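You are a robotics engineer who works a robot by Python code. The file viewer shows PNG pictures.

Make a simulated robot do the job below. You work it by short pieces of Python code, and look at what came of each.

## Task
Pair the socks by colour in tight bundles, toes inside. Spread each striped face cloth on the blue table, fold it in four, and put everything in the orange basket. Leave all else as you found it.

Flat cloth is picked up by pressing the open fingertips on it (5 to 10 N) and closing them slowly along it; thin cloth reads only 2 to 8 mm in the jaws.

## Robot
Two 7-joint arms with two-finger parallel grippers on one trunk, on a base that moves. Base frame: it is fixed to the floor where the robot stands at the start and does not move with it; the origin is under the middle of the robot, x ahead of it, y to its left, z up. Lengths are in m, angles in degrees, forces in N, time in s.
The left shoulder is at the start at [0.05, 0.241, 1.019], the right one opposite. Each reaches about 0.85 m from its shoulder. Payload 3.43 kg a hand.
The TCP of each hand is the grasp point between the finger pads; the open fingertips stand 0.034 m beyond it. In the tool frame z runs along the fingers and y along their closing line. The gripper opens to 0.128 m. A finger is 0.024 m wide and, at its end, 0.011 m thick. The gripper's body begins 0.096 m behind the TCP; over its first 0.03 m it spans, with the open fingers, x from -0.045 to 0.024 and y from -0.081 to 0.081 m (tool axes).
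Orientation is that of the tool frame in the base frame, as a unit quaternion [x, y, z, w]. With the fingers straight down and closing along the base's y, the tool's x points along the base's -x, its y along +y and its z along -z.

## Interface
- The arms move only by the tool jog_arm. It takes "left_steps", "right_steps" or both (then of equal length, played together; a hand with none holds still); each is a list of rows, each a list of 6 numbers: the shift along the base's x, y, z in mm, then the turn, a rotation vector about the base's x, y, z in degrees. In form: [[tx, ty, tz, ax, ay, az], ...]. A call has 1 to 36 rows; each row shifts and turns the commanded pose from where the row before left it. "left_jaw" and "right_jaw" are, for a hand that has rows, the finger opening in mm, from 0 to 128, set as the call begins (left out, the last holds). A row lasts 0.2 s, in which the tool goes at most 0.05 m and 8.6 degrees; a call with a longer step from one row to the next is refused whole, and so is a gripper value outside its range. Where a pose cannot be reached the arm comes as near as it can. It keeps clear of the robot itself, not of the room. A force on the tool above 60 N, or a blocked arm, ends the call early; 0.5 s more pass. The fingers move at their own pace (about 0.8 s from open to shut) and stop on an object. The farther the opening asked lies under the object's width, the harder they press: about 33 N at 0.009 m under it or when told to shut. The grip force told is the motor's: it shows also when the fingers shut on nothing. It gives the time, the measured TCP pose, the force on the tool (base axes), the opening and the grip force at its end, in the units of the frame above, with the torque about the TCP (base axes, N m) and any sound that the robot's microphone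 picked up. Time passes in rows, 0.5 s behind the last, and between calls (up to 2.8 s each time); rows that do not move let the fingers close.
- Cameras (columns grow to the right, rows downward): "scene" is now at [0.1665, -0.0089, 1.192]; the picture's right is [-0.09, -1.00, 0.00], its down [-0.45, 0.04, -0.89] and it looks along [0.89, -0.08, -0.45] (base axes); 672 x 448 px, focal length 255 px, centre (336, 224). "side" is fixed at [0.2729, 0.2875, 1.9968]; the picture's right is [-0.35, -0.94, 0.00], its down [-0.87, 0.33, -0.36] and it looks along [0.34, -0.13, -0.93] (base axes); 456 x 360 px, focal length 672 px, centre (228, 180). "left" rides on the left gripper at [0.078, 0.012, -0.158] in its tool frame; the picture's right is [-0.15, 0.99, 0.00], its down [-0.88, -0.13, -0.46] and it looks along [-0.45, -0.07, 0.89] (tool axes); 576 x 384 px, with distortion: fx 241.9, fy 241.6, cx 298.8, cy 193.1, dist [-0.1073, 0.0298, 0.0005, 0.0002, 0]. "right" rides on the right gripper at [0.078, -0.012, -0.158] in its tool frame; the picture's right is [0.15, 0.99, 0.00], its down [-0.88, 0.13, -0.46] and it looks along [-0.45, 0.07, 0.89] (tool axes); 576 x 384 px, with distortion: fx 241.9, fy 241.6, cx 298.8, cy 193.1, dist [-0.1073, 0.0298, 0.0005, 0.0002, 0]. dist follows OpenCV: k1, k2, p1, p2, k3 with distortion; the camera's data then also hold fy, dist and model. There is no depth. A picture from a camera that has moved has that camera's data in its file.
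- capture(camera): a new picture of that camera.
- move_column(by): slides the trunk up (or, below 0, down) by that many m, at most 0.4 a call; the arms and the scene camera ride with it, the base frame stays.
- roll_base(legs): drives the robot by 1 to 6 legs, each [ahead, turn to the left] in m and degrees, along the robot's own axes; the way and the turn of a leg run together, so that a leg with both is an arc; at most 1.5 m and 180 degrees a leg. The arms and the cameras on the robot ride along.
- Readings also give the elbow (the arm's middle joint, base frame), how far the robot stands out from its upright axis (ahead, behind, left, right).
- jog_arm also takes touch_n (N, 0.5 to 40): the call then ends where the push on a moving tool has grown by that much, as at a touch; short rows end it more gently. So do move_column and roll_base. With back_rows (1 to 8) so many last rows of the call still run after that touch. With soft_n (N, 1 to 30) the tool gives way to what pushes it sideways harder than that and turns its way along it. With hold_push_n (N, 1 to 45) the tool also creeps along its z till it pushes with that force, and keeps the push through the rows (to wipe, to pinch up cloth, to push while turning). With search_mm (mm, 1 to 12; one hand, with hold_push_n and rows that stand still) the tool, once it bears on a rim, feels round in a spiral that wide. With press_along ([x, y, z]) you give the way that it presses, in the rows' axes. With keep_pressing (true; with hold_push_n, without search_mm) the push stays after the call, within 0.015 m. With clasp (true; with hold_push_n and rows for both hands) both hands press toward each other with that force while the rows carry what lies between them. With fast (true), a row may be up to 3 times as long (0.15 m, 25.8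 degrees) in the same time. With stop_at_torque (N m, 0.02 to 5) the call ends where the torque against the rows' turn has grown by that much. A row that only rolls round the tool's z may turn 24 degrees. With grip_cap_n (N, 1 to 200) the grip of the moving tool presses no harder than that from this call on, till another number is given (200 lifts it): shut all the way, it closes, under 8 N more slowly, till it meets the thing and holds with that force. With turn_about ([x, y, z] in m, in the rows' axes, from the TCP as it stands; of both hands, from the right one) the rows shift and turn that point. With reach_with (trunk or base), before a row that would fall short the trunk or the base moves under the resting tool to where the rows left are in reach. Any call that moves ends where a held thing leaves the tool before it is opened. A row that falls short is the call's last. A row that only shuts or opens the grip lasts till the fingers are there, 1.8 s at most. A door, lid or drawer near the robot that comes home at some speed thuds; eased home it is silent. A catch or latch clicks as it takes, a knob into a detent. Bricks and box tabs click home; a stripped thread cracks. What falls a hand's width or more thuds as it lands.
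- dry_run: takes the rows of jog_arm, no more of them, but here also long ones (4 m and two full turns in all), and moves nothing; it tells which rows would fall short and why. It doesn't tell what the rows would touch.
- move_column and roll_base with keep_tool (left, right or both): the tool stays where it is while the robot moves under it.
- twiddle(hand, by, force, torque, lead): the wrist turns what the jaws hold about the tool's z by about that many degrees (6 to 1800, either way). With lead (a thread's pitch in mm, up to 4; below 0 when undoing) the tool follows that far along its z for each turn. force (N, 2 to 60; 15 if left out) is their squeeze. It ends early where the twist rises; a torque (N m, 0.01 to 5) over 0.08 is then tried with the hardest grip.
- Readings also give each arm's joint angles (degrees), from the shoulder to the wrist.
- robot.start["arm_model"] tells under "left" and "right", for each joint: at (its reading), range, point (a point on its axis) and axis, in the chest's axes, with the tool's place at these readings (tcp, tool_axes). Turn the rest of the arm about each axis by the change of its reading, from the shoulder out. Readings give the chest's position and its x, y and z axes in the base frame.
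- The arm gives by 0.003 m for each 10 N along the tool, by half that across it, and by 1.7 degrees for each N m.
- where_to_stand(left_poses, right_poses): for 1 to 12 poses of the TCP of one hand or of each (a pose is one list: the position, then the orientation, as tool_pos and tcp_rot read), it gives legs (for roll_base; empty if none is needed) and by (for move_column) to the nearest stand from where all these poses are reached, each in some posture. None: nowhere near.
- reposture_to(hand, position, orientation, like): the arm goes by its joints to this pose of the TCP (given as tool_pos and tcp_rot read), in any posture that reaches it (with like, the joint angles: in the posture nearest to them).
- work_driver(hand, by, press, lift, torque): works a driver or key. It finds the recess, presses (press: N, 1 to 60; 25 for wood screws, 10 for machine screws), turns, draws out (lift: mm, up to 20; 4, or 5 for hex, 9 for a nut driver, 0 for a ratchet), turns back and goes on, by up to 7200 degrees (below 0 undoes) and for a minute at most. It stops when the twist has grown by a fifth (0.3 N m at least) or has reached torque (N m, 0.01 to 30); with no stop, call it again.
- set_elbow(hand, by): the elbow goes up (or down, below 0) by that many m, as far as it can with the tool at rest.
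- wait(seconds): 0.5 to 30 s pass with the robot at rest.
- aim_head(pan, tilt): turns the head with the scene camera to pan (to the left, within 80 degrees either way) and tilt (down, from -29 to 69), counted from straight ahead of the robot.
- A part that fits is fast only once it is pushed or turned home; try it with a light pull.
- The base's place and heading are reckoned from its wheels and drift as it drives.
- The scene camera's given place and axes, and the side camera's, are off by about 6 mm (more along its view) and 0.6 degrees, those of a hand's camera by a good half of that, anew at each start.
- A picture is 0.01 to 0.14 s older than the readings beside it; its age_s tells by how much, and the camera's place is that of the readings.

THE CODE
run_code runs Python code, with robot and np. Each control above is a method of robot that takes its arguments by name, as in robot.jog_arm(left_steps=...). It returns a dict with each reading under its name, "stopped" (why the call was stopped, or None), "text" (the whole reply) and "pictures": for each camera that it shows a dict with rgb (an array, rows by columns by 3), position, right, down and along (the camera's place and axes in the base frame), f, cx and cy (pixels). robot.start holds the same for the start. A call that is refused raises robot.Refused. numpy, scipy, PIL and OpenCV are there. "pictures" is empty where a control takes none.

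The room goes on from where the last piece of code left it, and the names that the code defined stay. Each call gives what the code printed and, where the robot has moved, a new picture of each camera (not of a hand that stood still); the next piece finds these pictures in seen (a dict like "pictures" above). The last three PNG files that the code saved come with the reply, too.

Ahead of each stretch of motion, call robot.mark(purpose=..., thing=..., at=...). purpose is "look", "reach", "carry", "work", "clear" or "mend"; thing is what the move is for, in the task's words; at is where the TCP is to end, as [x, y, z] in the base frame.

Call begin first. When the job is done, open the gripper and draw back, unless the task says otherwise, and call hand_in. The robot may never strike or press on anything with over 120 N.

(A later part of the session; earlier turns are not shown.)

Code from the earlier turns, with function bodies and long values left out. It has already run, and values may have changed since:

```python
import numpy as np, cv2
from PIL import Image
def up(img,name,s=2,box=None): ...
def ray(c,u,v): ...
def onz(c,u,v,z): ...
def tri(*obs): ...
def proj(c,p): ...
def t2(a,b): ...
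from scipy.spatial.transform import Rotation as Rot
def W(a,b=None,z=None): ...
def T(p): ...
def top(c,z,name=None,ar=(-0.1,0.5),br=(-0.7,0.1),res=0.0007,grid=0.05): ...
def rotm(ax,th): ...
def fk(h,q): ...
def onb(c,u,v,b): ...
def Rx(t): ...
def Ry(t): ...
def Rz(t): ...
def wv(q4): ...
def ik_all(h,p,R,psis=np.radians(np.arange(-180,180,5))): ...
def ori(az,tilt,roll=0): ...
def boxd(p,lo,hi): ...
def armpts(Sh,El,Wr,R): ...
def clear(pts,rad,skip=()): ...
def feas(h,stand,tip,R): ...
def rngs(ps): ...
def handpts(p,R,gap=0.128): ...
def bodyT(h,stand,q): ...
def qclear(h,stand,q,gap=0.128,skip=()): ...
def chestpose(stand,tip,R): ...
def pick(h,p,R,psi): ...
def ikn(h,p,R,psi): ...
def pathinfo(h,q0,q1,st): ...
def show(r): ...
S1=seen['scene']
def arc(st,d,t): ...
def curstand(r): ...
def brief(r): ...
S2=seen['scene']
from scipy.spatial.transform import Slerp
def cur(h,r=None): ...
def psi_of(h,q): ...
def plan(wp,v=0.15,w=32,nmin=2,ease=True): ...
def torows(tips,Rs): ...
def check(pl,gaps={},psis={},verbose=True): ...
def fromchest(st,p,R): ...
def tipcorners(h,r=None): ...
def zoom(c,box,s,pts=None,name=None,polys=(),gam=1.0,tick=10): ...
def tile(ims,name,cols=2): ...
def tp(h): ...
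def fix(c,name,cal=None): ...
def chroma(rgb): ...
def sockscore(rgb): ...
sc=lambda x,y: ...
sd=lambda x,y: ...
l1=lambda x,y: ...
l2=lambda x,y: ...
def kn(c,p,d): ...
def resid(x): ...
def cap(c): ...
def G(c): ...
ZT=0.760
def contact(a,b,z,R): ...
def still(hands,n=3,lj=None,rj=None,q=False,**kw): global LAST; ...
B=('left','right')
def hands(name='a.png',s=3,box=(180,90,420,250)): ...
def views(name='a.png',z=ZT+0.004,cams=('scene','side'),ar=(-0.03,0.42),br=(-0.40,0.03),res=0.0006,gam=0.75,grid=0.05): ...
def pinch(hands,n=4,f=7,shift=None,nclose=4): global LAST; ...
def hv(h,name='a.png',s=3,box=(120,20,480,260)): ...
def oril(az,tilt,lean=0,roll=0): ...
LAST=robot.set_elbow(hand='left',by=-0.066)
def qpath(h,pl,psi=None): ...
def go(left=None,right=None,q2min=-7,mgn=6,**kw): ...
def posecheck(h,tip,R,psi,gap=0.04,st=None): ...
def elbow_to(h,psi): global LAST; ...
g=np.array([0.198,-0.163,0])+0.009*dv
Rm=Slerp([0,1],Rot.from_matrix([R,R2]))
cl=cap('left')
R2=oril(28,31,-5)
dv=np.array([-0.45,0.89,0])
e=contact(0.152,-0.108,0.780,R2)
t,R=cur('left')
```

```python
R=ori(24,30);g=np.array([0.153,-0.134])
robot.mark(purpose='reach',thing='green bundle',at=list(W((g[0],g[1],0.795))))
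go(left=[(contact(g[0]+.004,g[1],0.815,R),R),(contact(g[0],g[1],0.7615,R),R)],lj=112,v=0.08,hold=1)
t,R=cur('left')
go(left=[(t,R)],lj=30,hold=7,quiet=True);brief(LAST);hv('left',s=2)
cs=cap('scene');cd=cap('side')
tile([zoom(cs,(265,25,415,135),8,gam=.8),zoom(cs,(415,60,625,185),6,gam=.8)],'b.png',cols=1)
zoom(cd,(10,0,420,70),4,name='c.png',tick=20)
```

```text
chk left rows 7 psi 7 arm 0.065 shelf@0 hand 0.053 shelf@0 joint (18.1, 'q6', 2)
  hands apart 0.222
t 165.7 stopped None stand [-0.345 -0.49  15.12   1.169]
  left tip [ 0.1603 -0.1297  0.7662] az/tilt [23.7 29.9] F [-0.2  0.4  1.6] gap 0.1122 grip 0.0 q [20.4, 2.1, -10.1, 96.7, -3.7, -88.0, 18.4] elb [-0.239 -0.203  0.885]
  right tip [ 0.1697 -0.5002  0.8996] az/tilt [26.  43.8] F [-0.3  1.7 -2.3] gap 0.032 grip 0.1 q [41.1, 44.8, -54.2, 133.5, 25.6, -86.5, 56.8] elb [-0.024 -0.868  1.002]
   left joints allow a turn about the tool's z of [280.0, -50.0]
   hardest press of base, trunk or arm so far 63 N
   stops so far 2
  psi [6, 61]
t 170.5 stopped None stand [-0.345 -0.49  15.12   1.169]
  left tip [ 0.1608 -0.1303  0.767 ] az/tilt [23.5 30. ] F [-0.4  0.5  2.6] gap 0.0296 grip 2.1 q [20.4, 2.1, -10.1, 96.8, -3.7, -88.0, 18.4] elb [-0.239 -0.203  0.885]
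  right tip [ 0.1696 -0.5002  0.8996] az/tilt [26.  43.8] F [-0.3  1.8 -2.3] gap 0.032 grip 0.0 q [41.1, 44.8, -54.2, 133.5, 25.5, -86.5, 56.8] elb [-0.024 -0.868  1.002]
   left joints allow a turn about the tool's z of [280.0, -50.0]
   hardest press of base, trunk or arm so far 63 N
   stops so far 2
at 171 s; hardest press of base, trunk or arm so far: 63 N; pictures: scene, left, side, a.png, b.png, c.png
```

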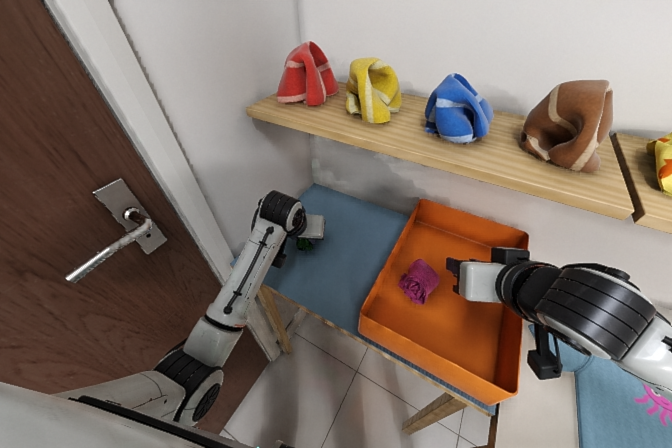

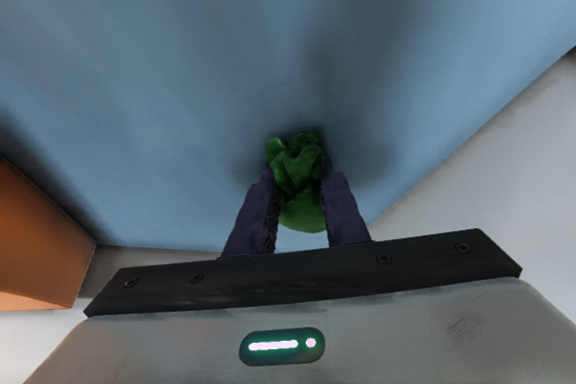

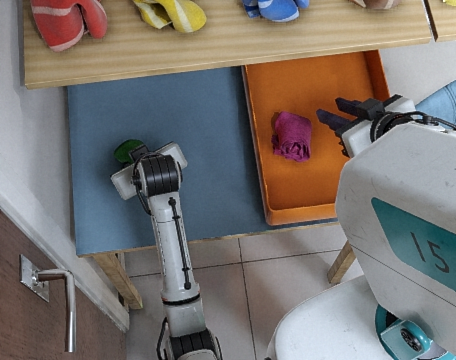

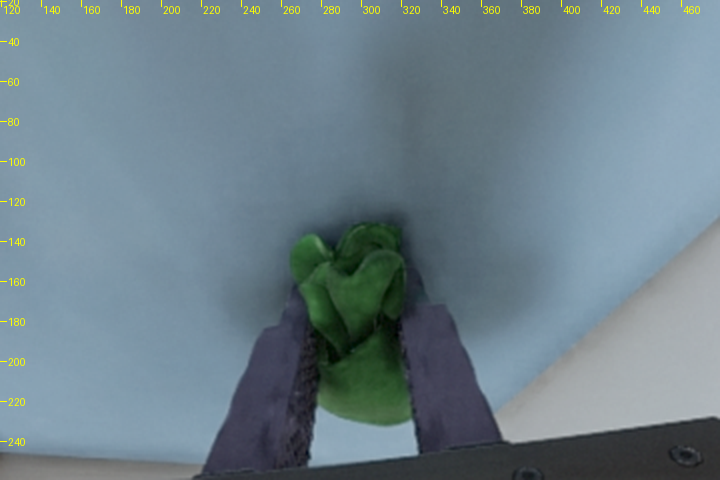

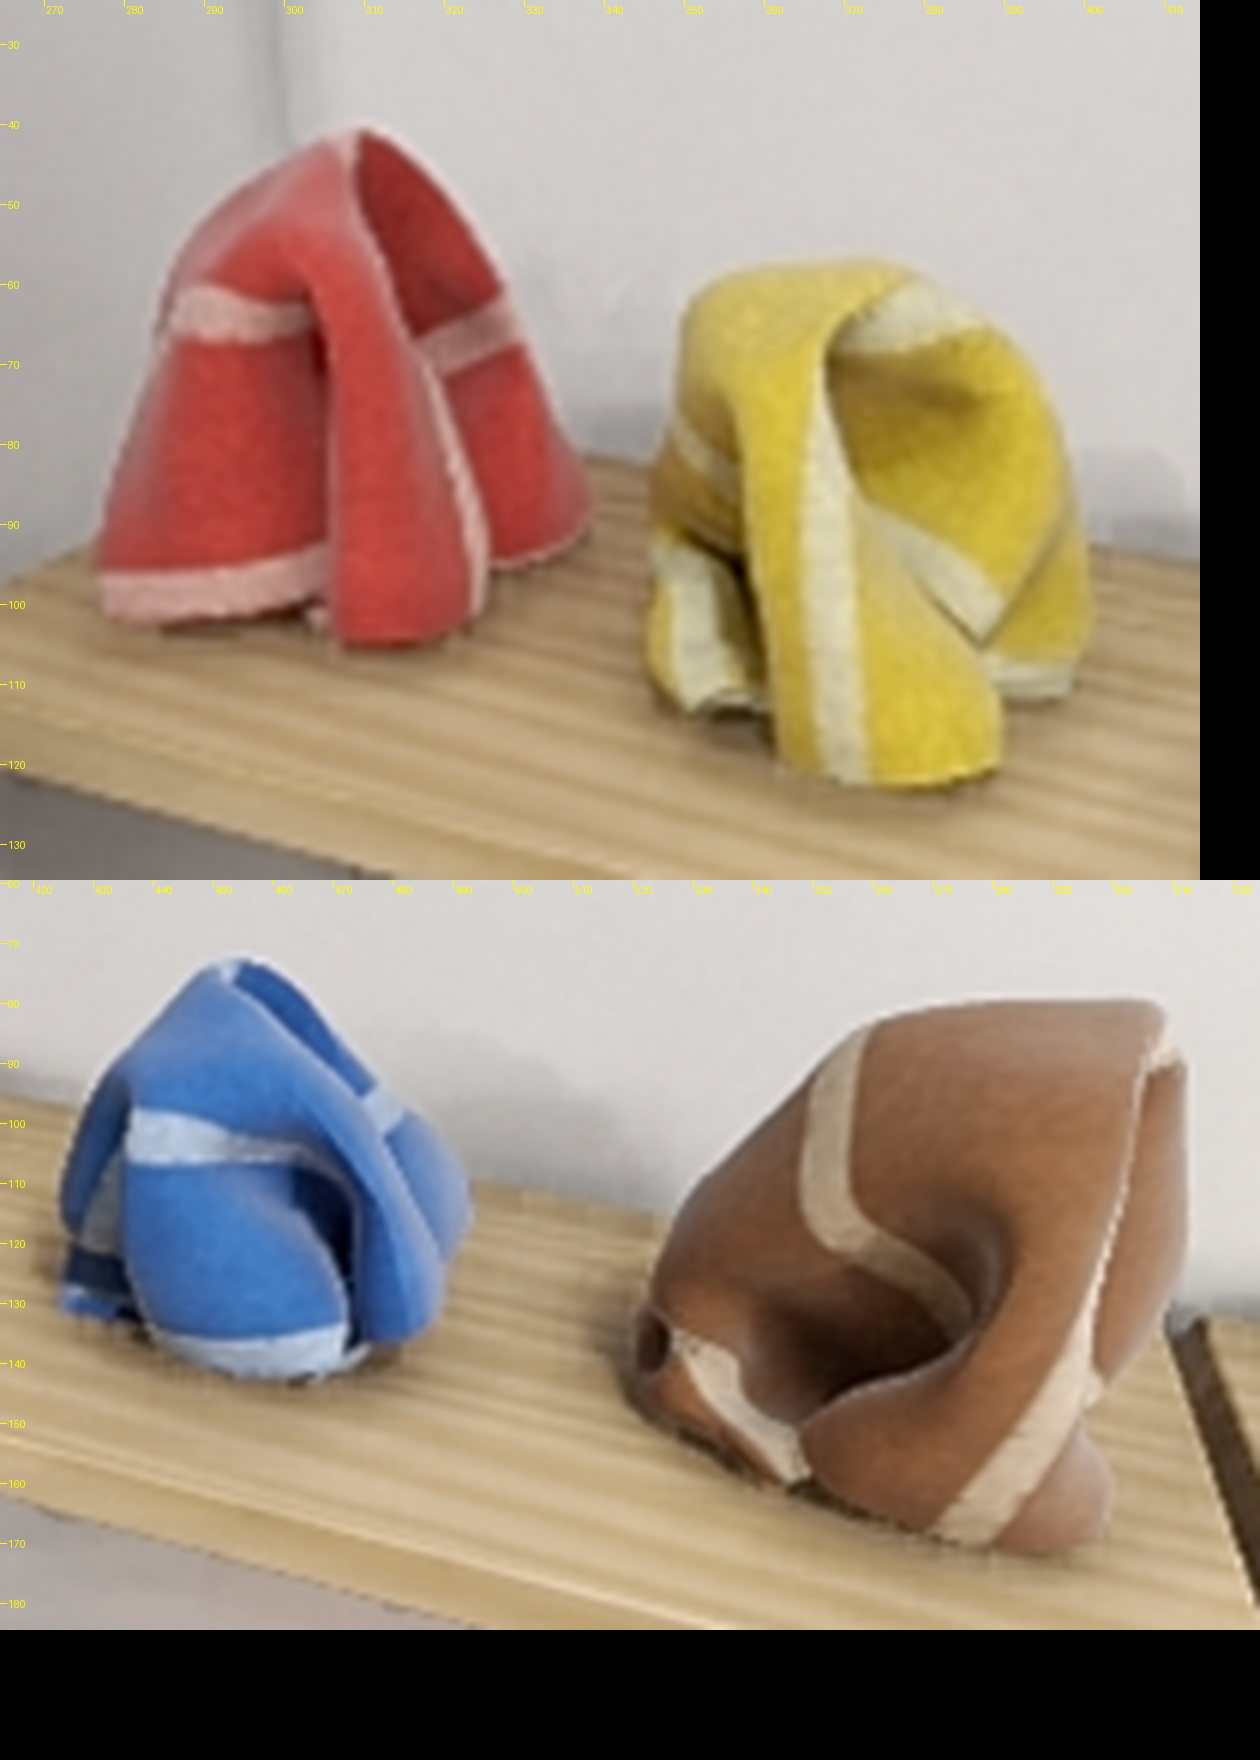

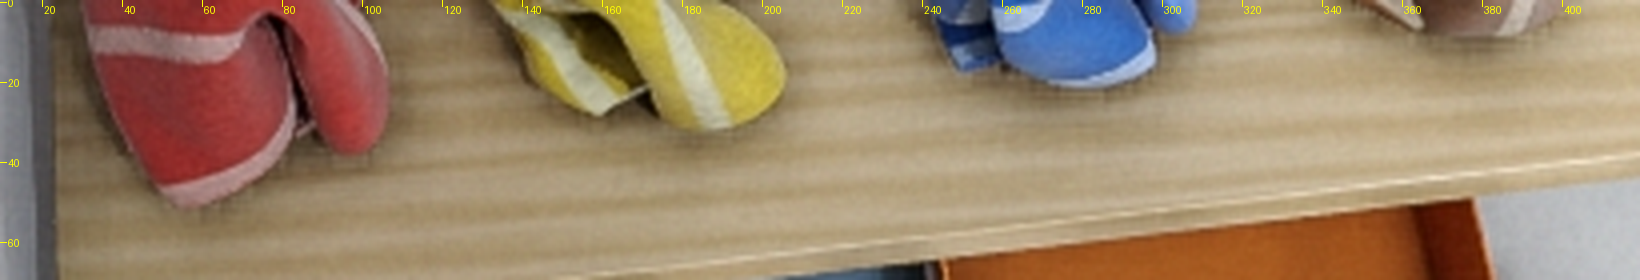

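```python
S1f=fix(S1,'scene');S2f=fix(S2,'scene')
def TT(*o):
    p,e=tri(*o);return T(p).round(4),e
print('red top',TT((cs,309,41),(S1f,170+230/6,135+100/6)))
print('red FL',TT((cs,277.5,100.5),(cd,10+180/4,205/4)))
print('red flap',TT((cs,315,105),(cd,10+355/4,153/4)))
print('yel flap',TT((cs,370,122),(cd,10+712/4,130/4)),TT((cs,352,113),(cd,10+603/4,116/4)))
print('yel top',TT((cs,379,60),(S1f,170+522/6,135+140/6)))
print('blue top',TT((cs,453,73),(S1f,170+798/6,135+152/6)))
print('blue corner',TT((cs,424.5,131),(cd,10+957/4,72/4)))
print('brown top',TT((cs,608,84),(S1f,170+1212/6,135+130/6)))
print('brown flap',TT((cs,575,170),(cd,10+1510/4,36/4)))
for z in(1.098,):print([T(onz(cs,u,v,z)) for u,v in[(246,108),(633,208),(613,132)]])
for tip in[(0.29,-0.58,1.19),(0.14,-0.62,1.12),(0.29,-0.42,1.19),(0.10,-0.30,1.15)]:
  for az,tl in[(0,60),(20,60),(20,75),(35,70),(10,90)]:
    print(tip,az,tl,[None if x is None else (x[0][[0,1,3,5]],x[1][0],x[2][0]) for x in(posecheck('right',tip,ori(az,tl),ps) for ps in(40,70))])
```

```text
red top (array([ 0.0171, -0.2842,  1.2598]), [0.003, 0.003])
red FL (array([ 0.2237, -0.0481,  1.1042]), [0.0002, 0.0002])
red flap (array([ 0.2477, -0.1198,  1.0982]), [0.0057, 0.0057])
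yel flap (array([ 0.2346, -0.2564,  1.1002]), [0.0003, 0.0003]) (array([ 0.2428, -0.2144,  1.1053]), [0.0001, 0.0001])
yel top (array([ 0.387 , -0.2021,  1.1635]), [0.0015, 0.0015])
blue top (array([ 0.3664, -0.3586,  1.1656]), [0.0017, 0.0017])
blue corner (array([ 0.2484, -0.3552,  1.101 ]), [0.0001, 0.0001])
brown top (array([ 0.3108, -0.5665,  1.1938]), [0.0012, 0.0012])
brown flap (array([ 0.2374, -0.5766,  1.101 ]), [0.0001, 0.0001])
[array([ 0.1722, -0.0057,  1.098 ]), array([ 0.1821, -0.6352,  1.098 ]), array([ 0.4162, -0.6443,  1.098 ])]
(0.29, -0.58, 1.19) 0 60 [(array([  68.,   24.,  117., -119.]), 0.036, 0.084), (array([  89.,   43.,  117., -106.]), 0.069, 0.084)]
(0.29, -0.58, 1.19) 20 60 [(array([  64.,   38.,  119., -102.]), 0.055, 0.084), (array([ 88.,  59., 119., -82.]), 0.11, 0.084)]
(0.29, -0.58, 1.19) 20 75 [(array([ 48.,  40., 130., -86.]), 0.088, 0.077), (array([ 70.,  63., 130., -71.]), 0.11, 0.077)]
(0.29, -0.58, 1.19) 35 70 [(array([ 49.,  48., 121., -78.]), 0.091, 0.072), (array([ 72.,  71., 121., -55.]), 0.118, 0.072)]
(0.29, -0.58, 1.19) 10 90 [(array([ 37.,  34., 135., -78.]), 0.074, 0.053), (array([ 60.,  56., 135., -78.]), 0.074, 0.053)]
(0.14, -0.62, 1.12) 0 60 [(array([  56.,   24.,  152., -143.]), 0.07, 0.038), (array([  77.,   47.,  152., -128.]), 0.066, 0.038)]
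(0.14, -0.62, 1.12) 20 60 [(array([  43.,   47.,  154., -113.]), 0.124, 0.029), (array([ 55.,  75., 154., -89.]), 0.175, 0.029)]
(0.14, -0.62, 1.12) 20 75 [(array([ 13.,  44., 163., -92.]), 0.124, 0.029), (array([  6.,  73., 163., -77.]), 0.176, 0.029)]
(0.14, -0.62, 1.12) 35 70 [(array([  3.,  50., 153., -78.]), 0.149, 0.023), (array([-39.,  71., 153., -51.]), 0.158, 0.023)]
(0.14, -0.62, 1.12) 10 90 [(array([ -1.,  39., 164., -77.]), 0.108, 0.032), (array([ 24.,  65., 164., -90.]), 0.18, 0.032)]
(0.29, -0.42, 1.19) 0 60 [(array([  74.,   -1.,   96., -116.]), 0.043, 0.084), (array([  91.,   14.,   96., -111.]), 0.051, 0.084)]
(0.29, -0.42, 1.19) 20 60 [(array([  71.,   12.,  106., -105.]), 0.032, 0.084), (array([ 90.,  28., 106., -92.]), 0.051, 0.084)]
(0.29, -0.42, 1.19) 20 75 [(array([ 60.,  15., 116., -93.]), 0.052, 0.077), (array([ 81.,  32., 116., -86.]), 0.036, 0.077)]
(0.29, -0.42, 1.19) 35 70 [(array([ 62.,  24., 114., -84.]), 0.042, 0.072), (array([ 83.,  42., 114., -69.]), 0.056, 0.072)]
(0.29, -0.42, 1.19) 10 90 [(array([ 52.,  12., 117., -85.]), 0.074, 0.053), (array([ 74.,  25., 117., -92.]), 0.032, 0.053)]
(0.1, -0.3, 1.15) 0 60 [(array([  66.,  -29.,   96., -133.]), 0.136, 0.088), (array([  86.,  -18.,   96., -134.]), 0.09, 0.088)]
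(0.1, -0.3, 1.15) 20 60 [(array([  64.,  -18.,  114., -127.]), 0.105, 0.079), (array([  85.,   -5.,  114., -122.]), 0.056, 0.079)]
(0.1, -0.3, 1.15) 20 75 [(array([  54.,  -14.,  121., -116.]), 0.082, 0.079), (array([  78.,   -4.,  121., -121.]), 0.05, 0.079)]
(0.1, -0.3, 1.15) 35 70 [(array([  57.,   -5.,  128., -111.]), 0.088, 0.073), (array([  79.,    8.,  128., -106.]), 0.031, 0.073)]
(0.1, -0.3, 1.15) 10 90 [(array([  47.,  -15.,  113., -108.]), 0.06, 0.081), (array([  72.,   -9.,  113., -124.]), 0.071, 0.081)]
at 171 s; hardest press of base, trunk or arm so far: 63 N; pictures: none, as the robot has not moved
```

```python
t,R=cur('left');tr,RR=cur('right')
robot.mark(purpose='carry',thing='green bundle',at=list(W((0.07,-0.44,0.80))))
wl=[(t+[0,-0.012,0.035],R),((0.135,-0.25,0.88),ori(8,36)),((0.11,-0.36,0.905),ori(-6,40)),((0.098,-0.413,0.885),ori(-10,37))]
wr=[(tr+[0,-0.03,0],RR),((0.18,-0.60,0.895),ori(22,44)),((0.19,-0.655,0.89),ori(20,44)),((0.19,-0.66,0.89),ori(20,44))]
pl=go(left=wl,right=wr,dry=True,v=0.14)
go(left=wl,right=wr,v=0.14,hold=1);hv('left',s=2)
```

```text
left q2 min -8.6 margins [ 84.  14. 106.  19. 159.   9. 153.]
  chk left rows 14 psi 6 arm 0.089 handle@0 hand 0.038 bL@14 joint (9.4, 'q6', 10)
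  chk right rows 14 psi 61 arm 0.075 shelf@11 hand 0.039 bR@12 joint (5.9, 'q4', 7)
  hands apart 0.142
  dry: every row is in reach
  left q2 min -8.6 margins [ 84.  14. 106.  19. 159.   9. 153.]
Traceback (most recent call last):
  File "code71", line 7, in <module>
    go(left=wl,right=wr,v=0.14,hold=1);hv('left',s=2)
    ~~^^^^^^^^^^^^^^^^^^^^^^^^^^^^^^^^
  File "code52", line 12, in go
    if bad and not kw.get('dry'): raise RuntimeError('left arm near its limits: not run')
                                  ^^^^^^^^^^^^^^^^^^^^^^^^^^^^^^^^^^^^^^^^^^^^^^^^^^^^^^^
RuntimeError: left arm near its limits: not run
at 171 s; hardest press of base, trunk or arm so far: 63 N; pictures: scene, side
```

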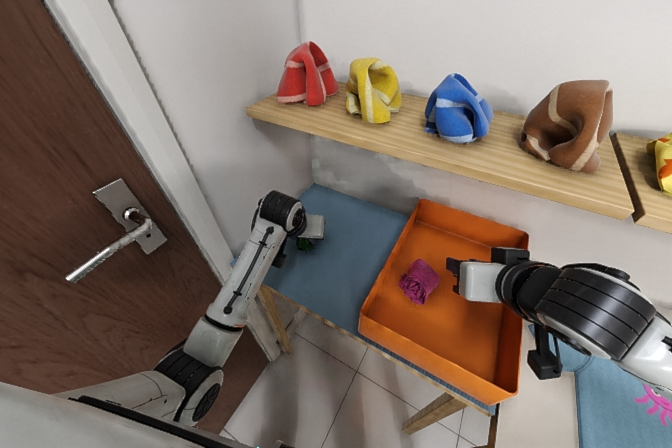

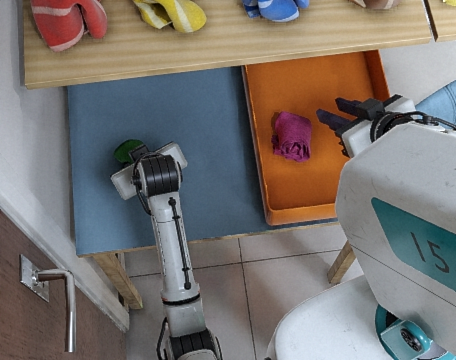

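```python
print(posecheck('left',*cur('left'),22))
elbow_to('left',19)
go(left=wl,right=wr,v=0.14,hold=1);hv('left',s=2)
```

```text
(array([ 24.,  13., -21.,  97.,   6., -88.,  31.]), (0.046, 'handle'), (0.085, 'wall'))
elbow by 0.0097 psi 16 None
  chk left rows 14 psi 16 arm 0.059 handle@3 hand 0.038 bL@14 joint (9.2, 'q6', 12)
  chk right rows 14 psi 61 arm 0.075 shelf@11 hand 0.039 bR@12 joint (5.9, 'q4', 7)
  hands apart 0.142
t 174.6 stopped None stand [-0.345 -0.49  15.12   1.168]
  left tip [ 0.0976 -0.4126  0.8842] az/tilt [-10.2  37. ] F [0.2 2.7 1. ] gap 0.0292 grip 1.5 q [23.2, -3.2, -45.0, 120.9, 0.7, -104.9, 22.8] elb [-0.222 -0.239  0.89 ]
  right tip [ 0.19   -0.6605  0.8906] az/tilt [20.2 44.2] F [ 0.7  2.3 -2. ] gap 0.032 grip 0.1 q [25.1, 81.6, -42.5, 136.9, 34.5, -57.1, 61.1] elb [-0.117 -0.994  1.121]
   left joints allow a turn about the tool's z of [310.0, -20.0]
   right joints allow a turn about the tool's z of [190.0, -230.0]
   hardest press of base, trunk or arm so far 63 N
   stops so far 2
  psi [14, 90]
at 176 s; hardest press of base, trunk or arm so far: 63 N; pictures: scene, right, left, side, a.png
```

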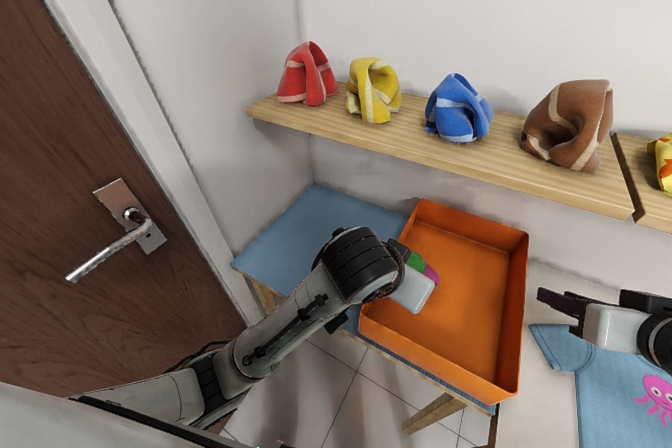

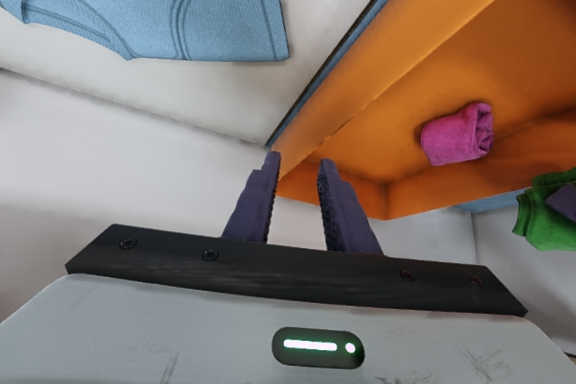

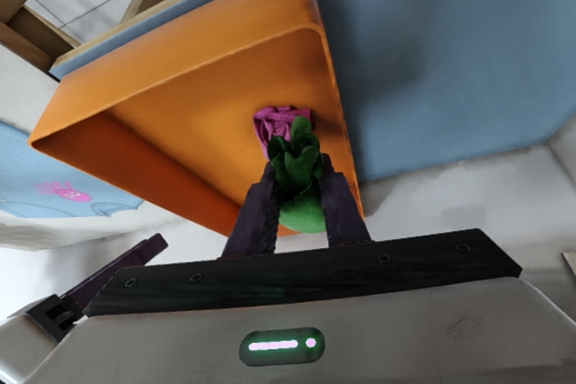

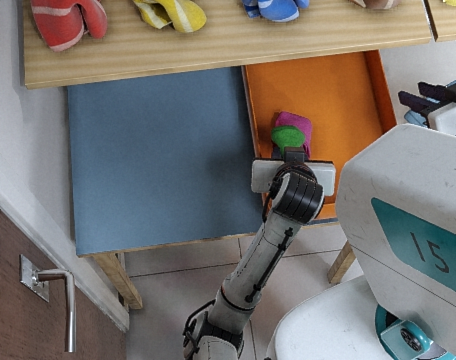

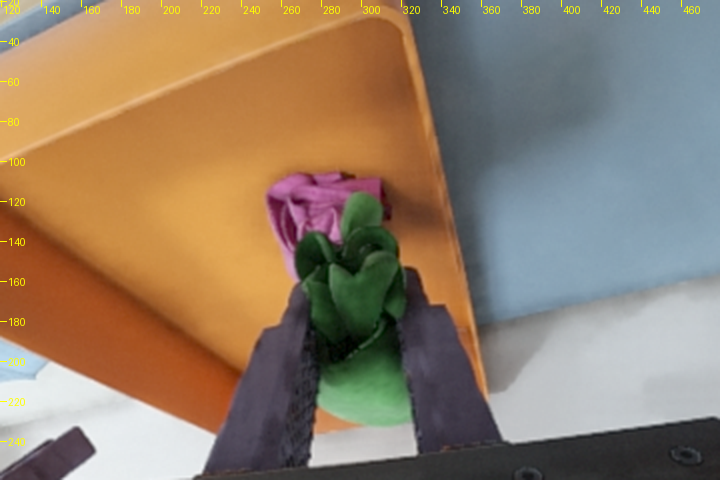

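```python
R=ori(-8,26)
wl=[((0.088,-0.420,0.83),ori(-10,31)),((0.080,-0.428,0.795),ori(-9,27)),((0.077,-0.442,0.7735),R)]
go(left=wl,v=0.08,hold=1,q2min=-8)
t,R=cur('left')
robot.mark(purpose='clear',thing='green bundle',at=list(W(t+[0,0,0.12])))
go(left=[(t+[0,0,0.002],R)],lj=84,nmin=2,hold=3,quiet=True,q2min=-9);hv('left',s=2)
go(left=[(t+[0.002,0,0.04],ori(-8,28)),(t+[0.02,0.012,0.095],ori(-8,35)),((0.12,-0.36,0.90),ori(-2,42)),((0.125,-0.25,0.95),ori(6,56))],v=0.15,q2min=-9)
tile([zoom(cap('scene'),(365,240,465,350),7,gam=.7),zoom(cap('side'),(255,95,345,215),6,gam=.7)],'b.png')
```

```text
chk left rows 9 psi 14 arm 0.057 bF@9 hand 0.008 bF@9 joint (10.2, 'q6', 0)
  hands apart 0.120
t 182.3 stopped None stand [-0.345 -0.49  15.12   1.168]
  left tip [ 0.0777 -0.4424  0.7735] az/tilt [-7.7 26.1] F [0.5 2.2 1.9] gap 0.0292 grip 1.3 q [17.3, -5.1, -49.4, 106.3, -2.1, -98.1, 27.0] elb [-0.248 -0.258  0.879]
  right tip [ 0.19   -0.6605  0.8906] az/tilt [20.2 44.2] F [ 0.7  2.2 -1.9] gap 0.032 grip 0.0 q [25.1, 81.6, -42.5, 136.9, 34.5, -57.1, 61.1] elb [-0.117 -0.994  1.121]
   left joints allow a turn about the tool's z of [290.0, 0.0]
   hardest press of base, trunk or arm so far 63 N
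   stops so far 2
  psi [11, 90]
  chk left rows 11 psi 11 arm 0.059 bF@0 hand 0.006 bL@0 joint (9.3, 'q4', 11)
  hands apart 0.113
t 186.3 stopped None stand [-0.345 -0.49  15.115  1.168]
  left tip [ 0.1246 -0.2504  0.9502] az/tilt [ 5.9 55.7] F [-0.6  3.5  0.5] gap 0.0836 grip 0.1 q [17.4, 12.1, -29.9, 134.7, -2.9, -92.2, 25.4] elb [-0.27  -0.163  0.882]
  right tip [ 0.19   -0.6608  0.8905] az/tilt [20.2 44.2] F [ 0.8  2.2 -2. ] gap 0.032 grip 0.1 q [25.1, 81.6, -42.6, 136.8, 34.5, -57.1, 61.1] elb [-0.117 -0.994  1.121]
   left joints allow a turn about the tool's z of [310.0, -40.0]
   hardest press of base, trunk or arm so far 63 N
   stops so far 2
  psi [19, 90]
at 186 s; hardest press of base, trunk or arm so far: 63 N; pictures: scene, left, side, a.png, b.png
```

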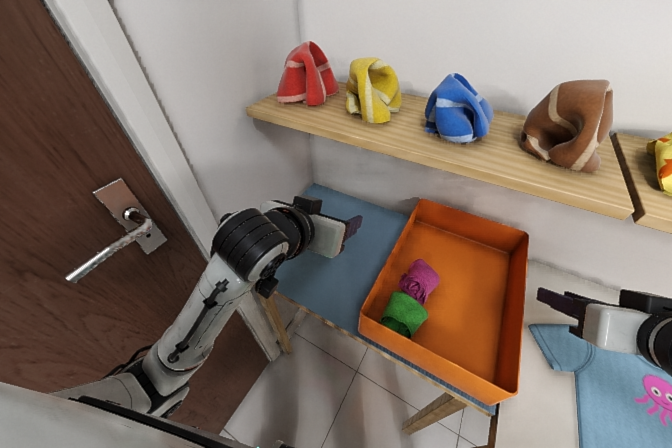

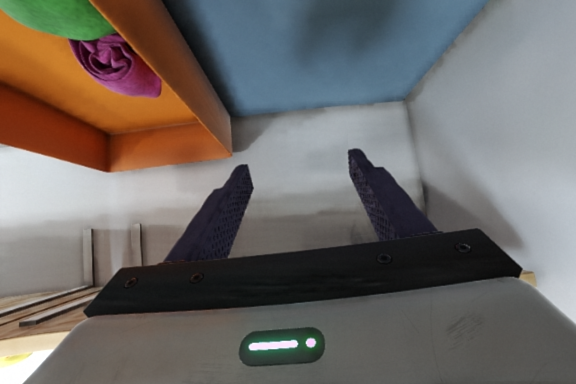

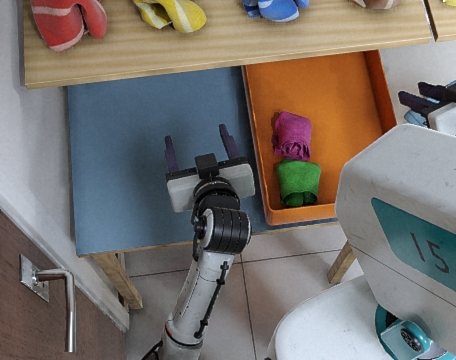

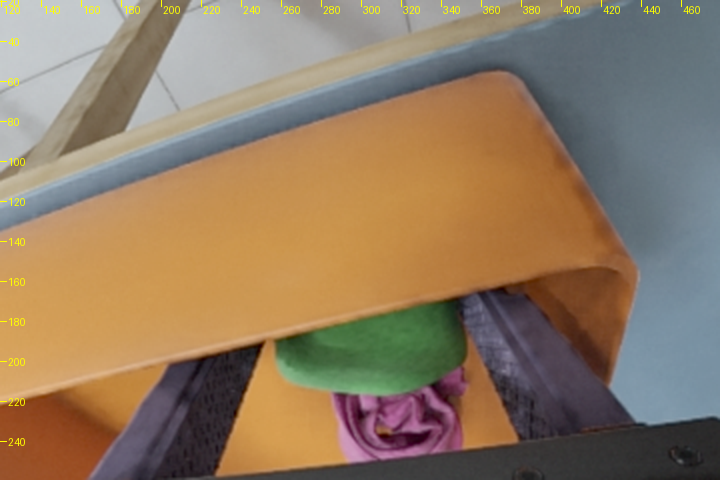

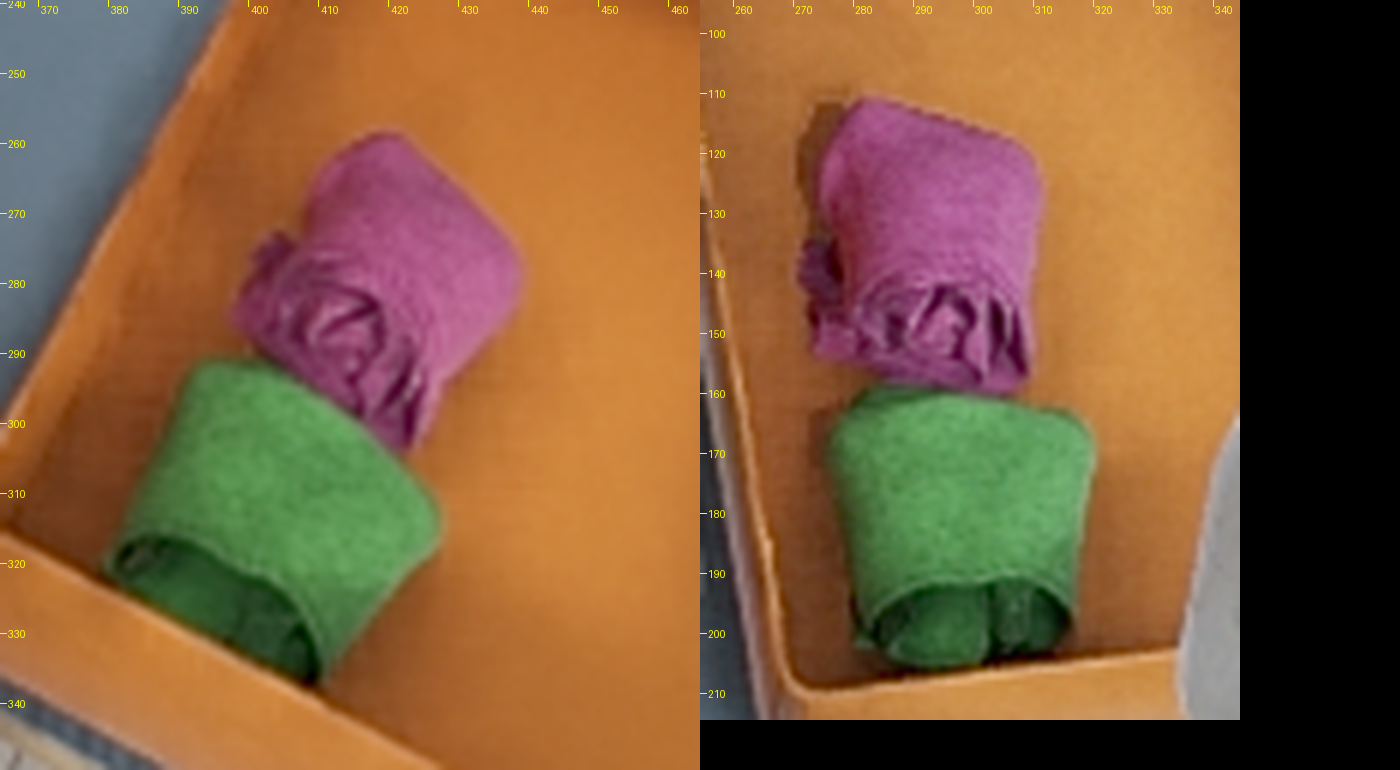

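```python
robot.mark(purpose='reach',thing='yellow striped face cloth',at=list(W((0.11,-0.24,1.16))))
st=arc(curstand(LAST),-0.06,0)
print([qclear(h,st,np.radians(LAST[h+'_joint angles']),0.08) for h in B])
LAST=robot.roll_base(legs=[[-0.06,0]]);brief(LAST)
wl=[((0.10,-0.25,1.05),ori(4,66)),((0.145,-0.24,1.165),ori(2,68))]
pl=go(left=wl,dry=True);print(qpath('left',pl).round(0))
```

```text
[((0.09798095694895308, 'handle'), (0.10692615535707932, 'bL')), ((0.1302630344742837, 'shelf'), (0.03903705679206383, 'bR'))]
t 187.5 stopped None stand [-0.403 -0.505 15.12   1.168]
  left tip [ 0.0663 -0.2658  0.9502] az/tilt [ 6.2 56.1] F [-0.3  2.8  1.6] gap 0.0836 grip 0.1 q [17.3, 12.2, -30.2, 134.7, -3.3, -91.9, 25.4] elb [-0.329 -0.177  0.882]
  right tip [ 0.132  -0.6757  0.8902] az/tilt [20.1 44.1] F [-1.   1.8 -0.9] gap 0.032 grip 0.1 q [25.1, 81.3, -42.6, 136.8, 34.3, -57.3, 61.1] elb [-0.174 -1.009  1.12 ]
   hardest press of base, trunk or arm so far 63 N
   stops so far 2
  left q2 min 6.7 margins [ 83.  30. 117.   9. 152.  15. 147.]
  chk left rows 9 psi 20 arm 0.035 handle@9 hand 0.049 shelf@6 joint (8.6, 'q4', 2)
  hands apart 0.278
  dry: every row is in reach
[[  17.   12.  -30.  135.   -3.  -92.   25.]
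 [  18.   12.  -29.  135.   -3.  -92.   25.]
 [  20.   12.  -28.  135.   -2.  -92.   23.]
 [  24.   11.  -26.  135.    0.  -92.   22.]
 [  27.   10.  -24.  135.    2.  -92.   21.]
 [  33.    9.  -23.  133.    5.  -95.   20.]
 [  39.    8.  -21.  130.    8.  -97.   19.]
 [  44.    8.  -20.  127.   10.  -99.   18.]
 [  49.    7.  -19.  124.   12. -100.   18.]
 [  51.    7.  -19.  123.   12. -100.   18.]]
at 188 s; hardest press of base, trunk or arm so far: 63 N; pictures: scene, right, left, side
```

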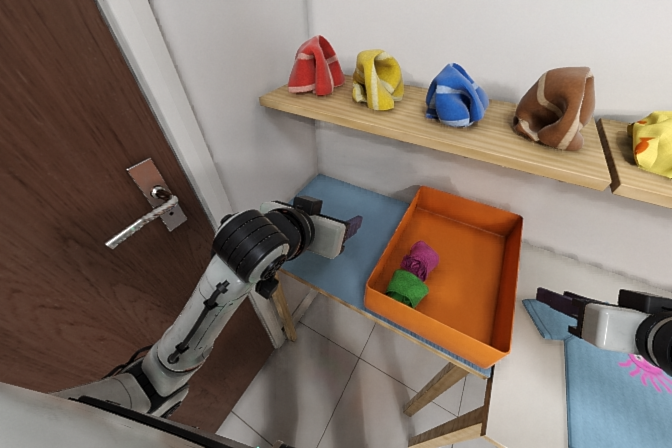

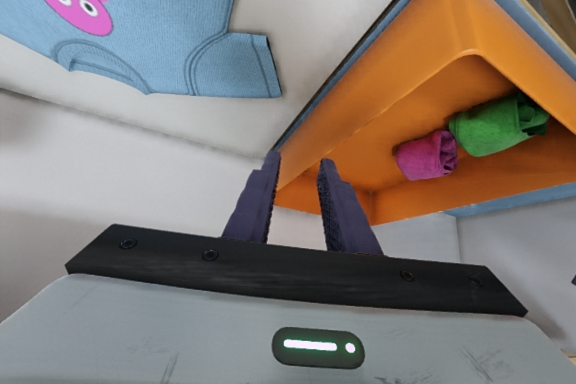

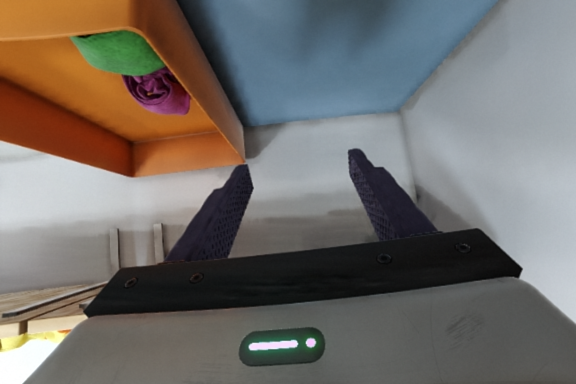

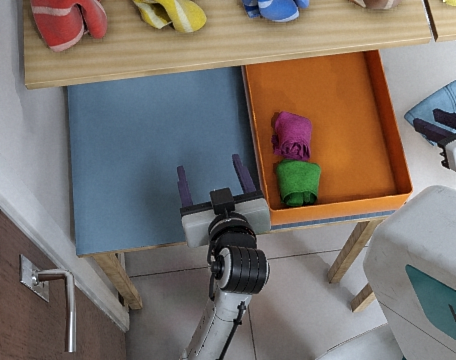

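```python
elbow_to('left',9)
go(left=wl,lj=50)
cl=cap('left')
Image.fromarray(cl['rgb'][::-1,::-1]).resize((1440,960),Image.LANCZOS).save('a.png')
```

```text
elbow by -0.012 psi 12 None
  chk left rows 9 psi 12 arm 0.066 handle@9 hand 0.050 shelf@6 joint (8.6, 'q4', 2)
  hands apart 0.278
t 190.4 stopped None stand [-0.403 -0.506 15.12   1.168]
  left tip [ 0.1455 -0.24    1.1653] az/tilt [ 1.8 68. ] F [0.8 2.8 3.6] gap 0.0496 grip 0.0 q [49.2, 1.1, -15.1, 122.6, 8.3, -101.4, 11.1] elb [-0.18  -0.194  0.98 ]
  right tip [ 0.1319 -0.6755  0.8901] az/tilt [20.2 44.2] F [ 0.1  1.  -2.5] gap 0.032 grip 0.0 q [25.1, 81.3, -42.6, 136.8, 34.3, -57.3, 61.1] elb [-0.174 -1.009  1.12 ]
   left joints allow a turn about the tool's z of [290.0, -40.0]
   hardest press of base, trunk or arm so far 63 N
   stops so far 2
  psi [13, 90]
at 190 s; hardest press of base, trunk or arm so far: 63 N; pictures: scene, left, side, a.png
```

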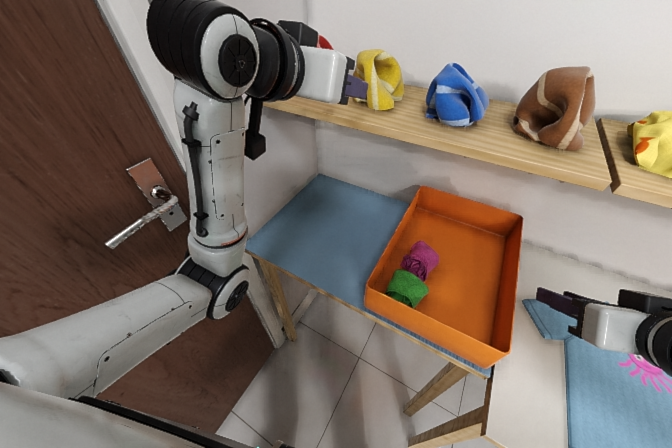

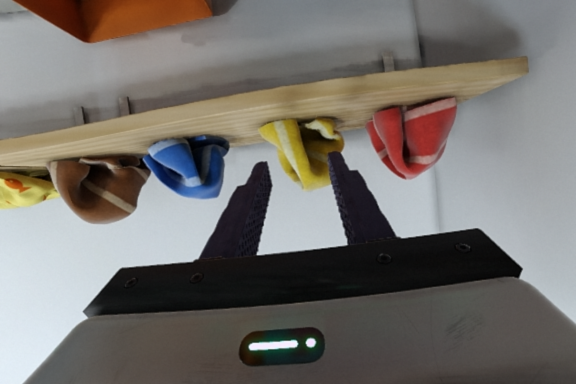

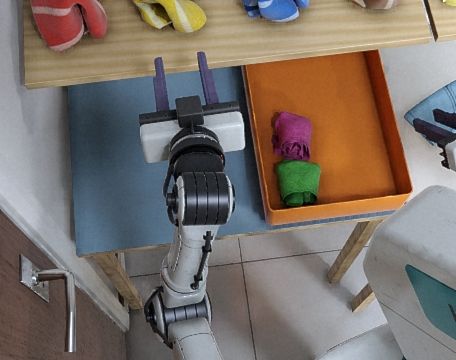

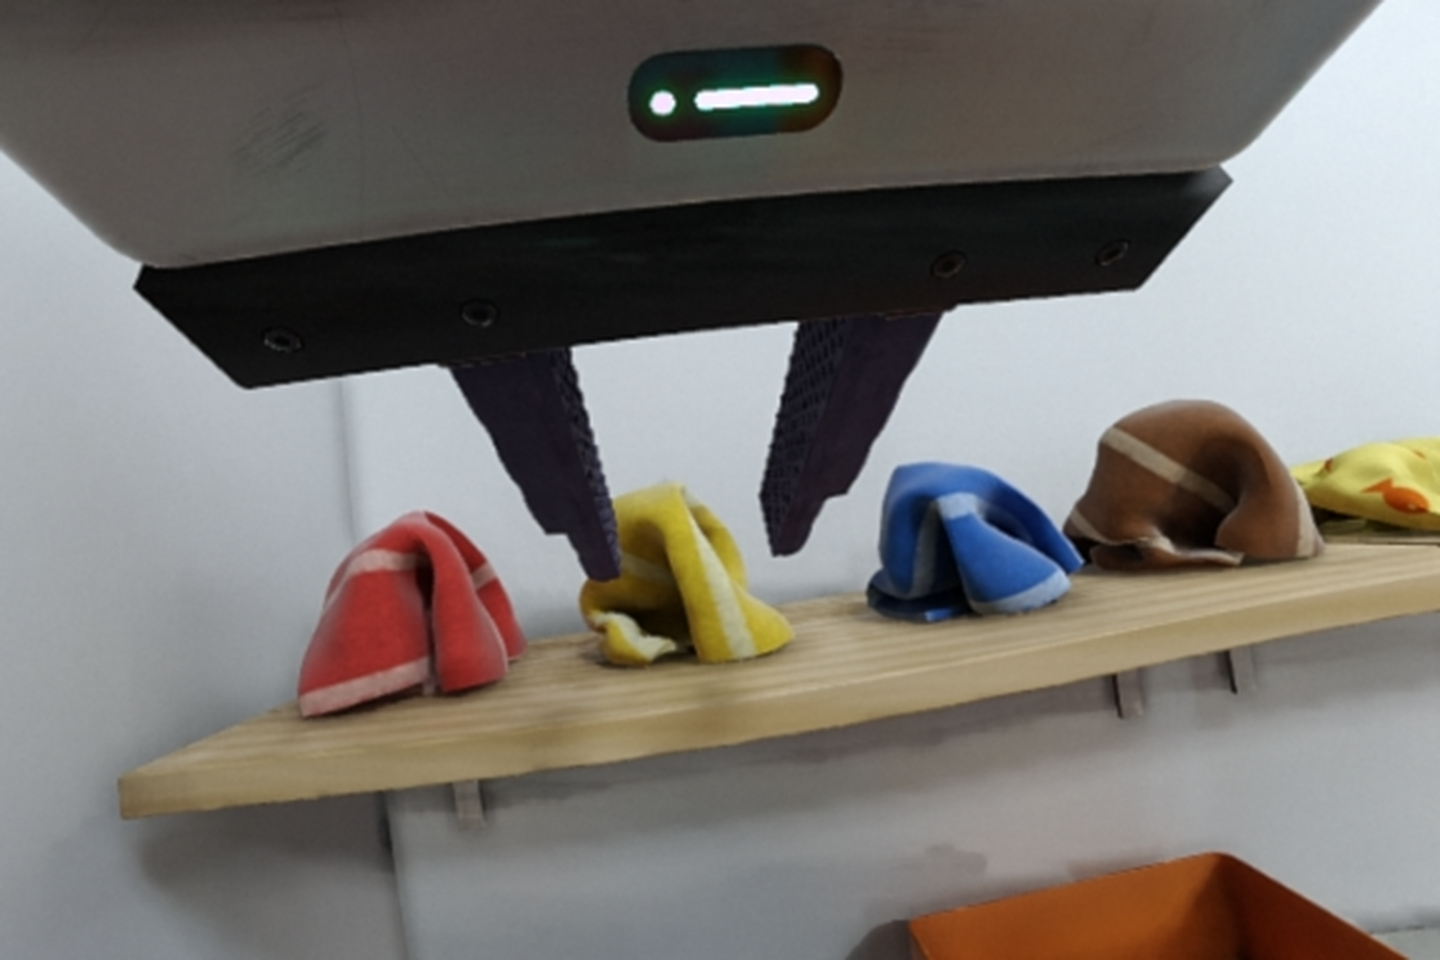

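```python
def rot180(c):
    o=dict(c);H,Wd=c['rgb'].shape[:2];o['rgb']=np.ascontiguousarray(c['rgb'][::-1,::-1]);o['right']=-c['right'];o['down']=-c['down'];o['cx']=Wd-1-c['cx'];o['cy']=H-1-c['cy']
    if 'dist' in c: o['dist']=np.array(c['dist'])*[1,1,-1,-1,1]
    return o
def capu(h,n=1):
    c=cap(h)
    if n>1: c['rgb']=np.mean([c['rgb']]+[cap(h)['rgb'] for _ in range(n-1)],0).astype(np.uint8)
    return rot180(c) if h in B else c
clY=capu('left',3);csY=capu('scene',3);cdY=capu('side',3)
tile([zoom(clY,(222,185,327,275),8),zoom(csY,(345,42,415,118),10),zoom(cdY,(125,0,215,45),9),zoom(cs,(338,50,408,128),10)],'a.png')
tile([zoom(clY,(112,195,217,295),8),zoom(clY,(335,175,440,260),8),zoom(clY,(420,150,540,240),7)],'b.png')
```

```text
at 190 s; hardest press of base, trunk or arm so far: 63 N; pictures: a.png, b.png
```

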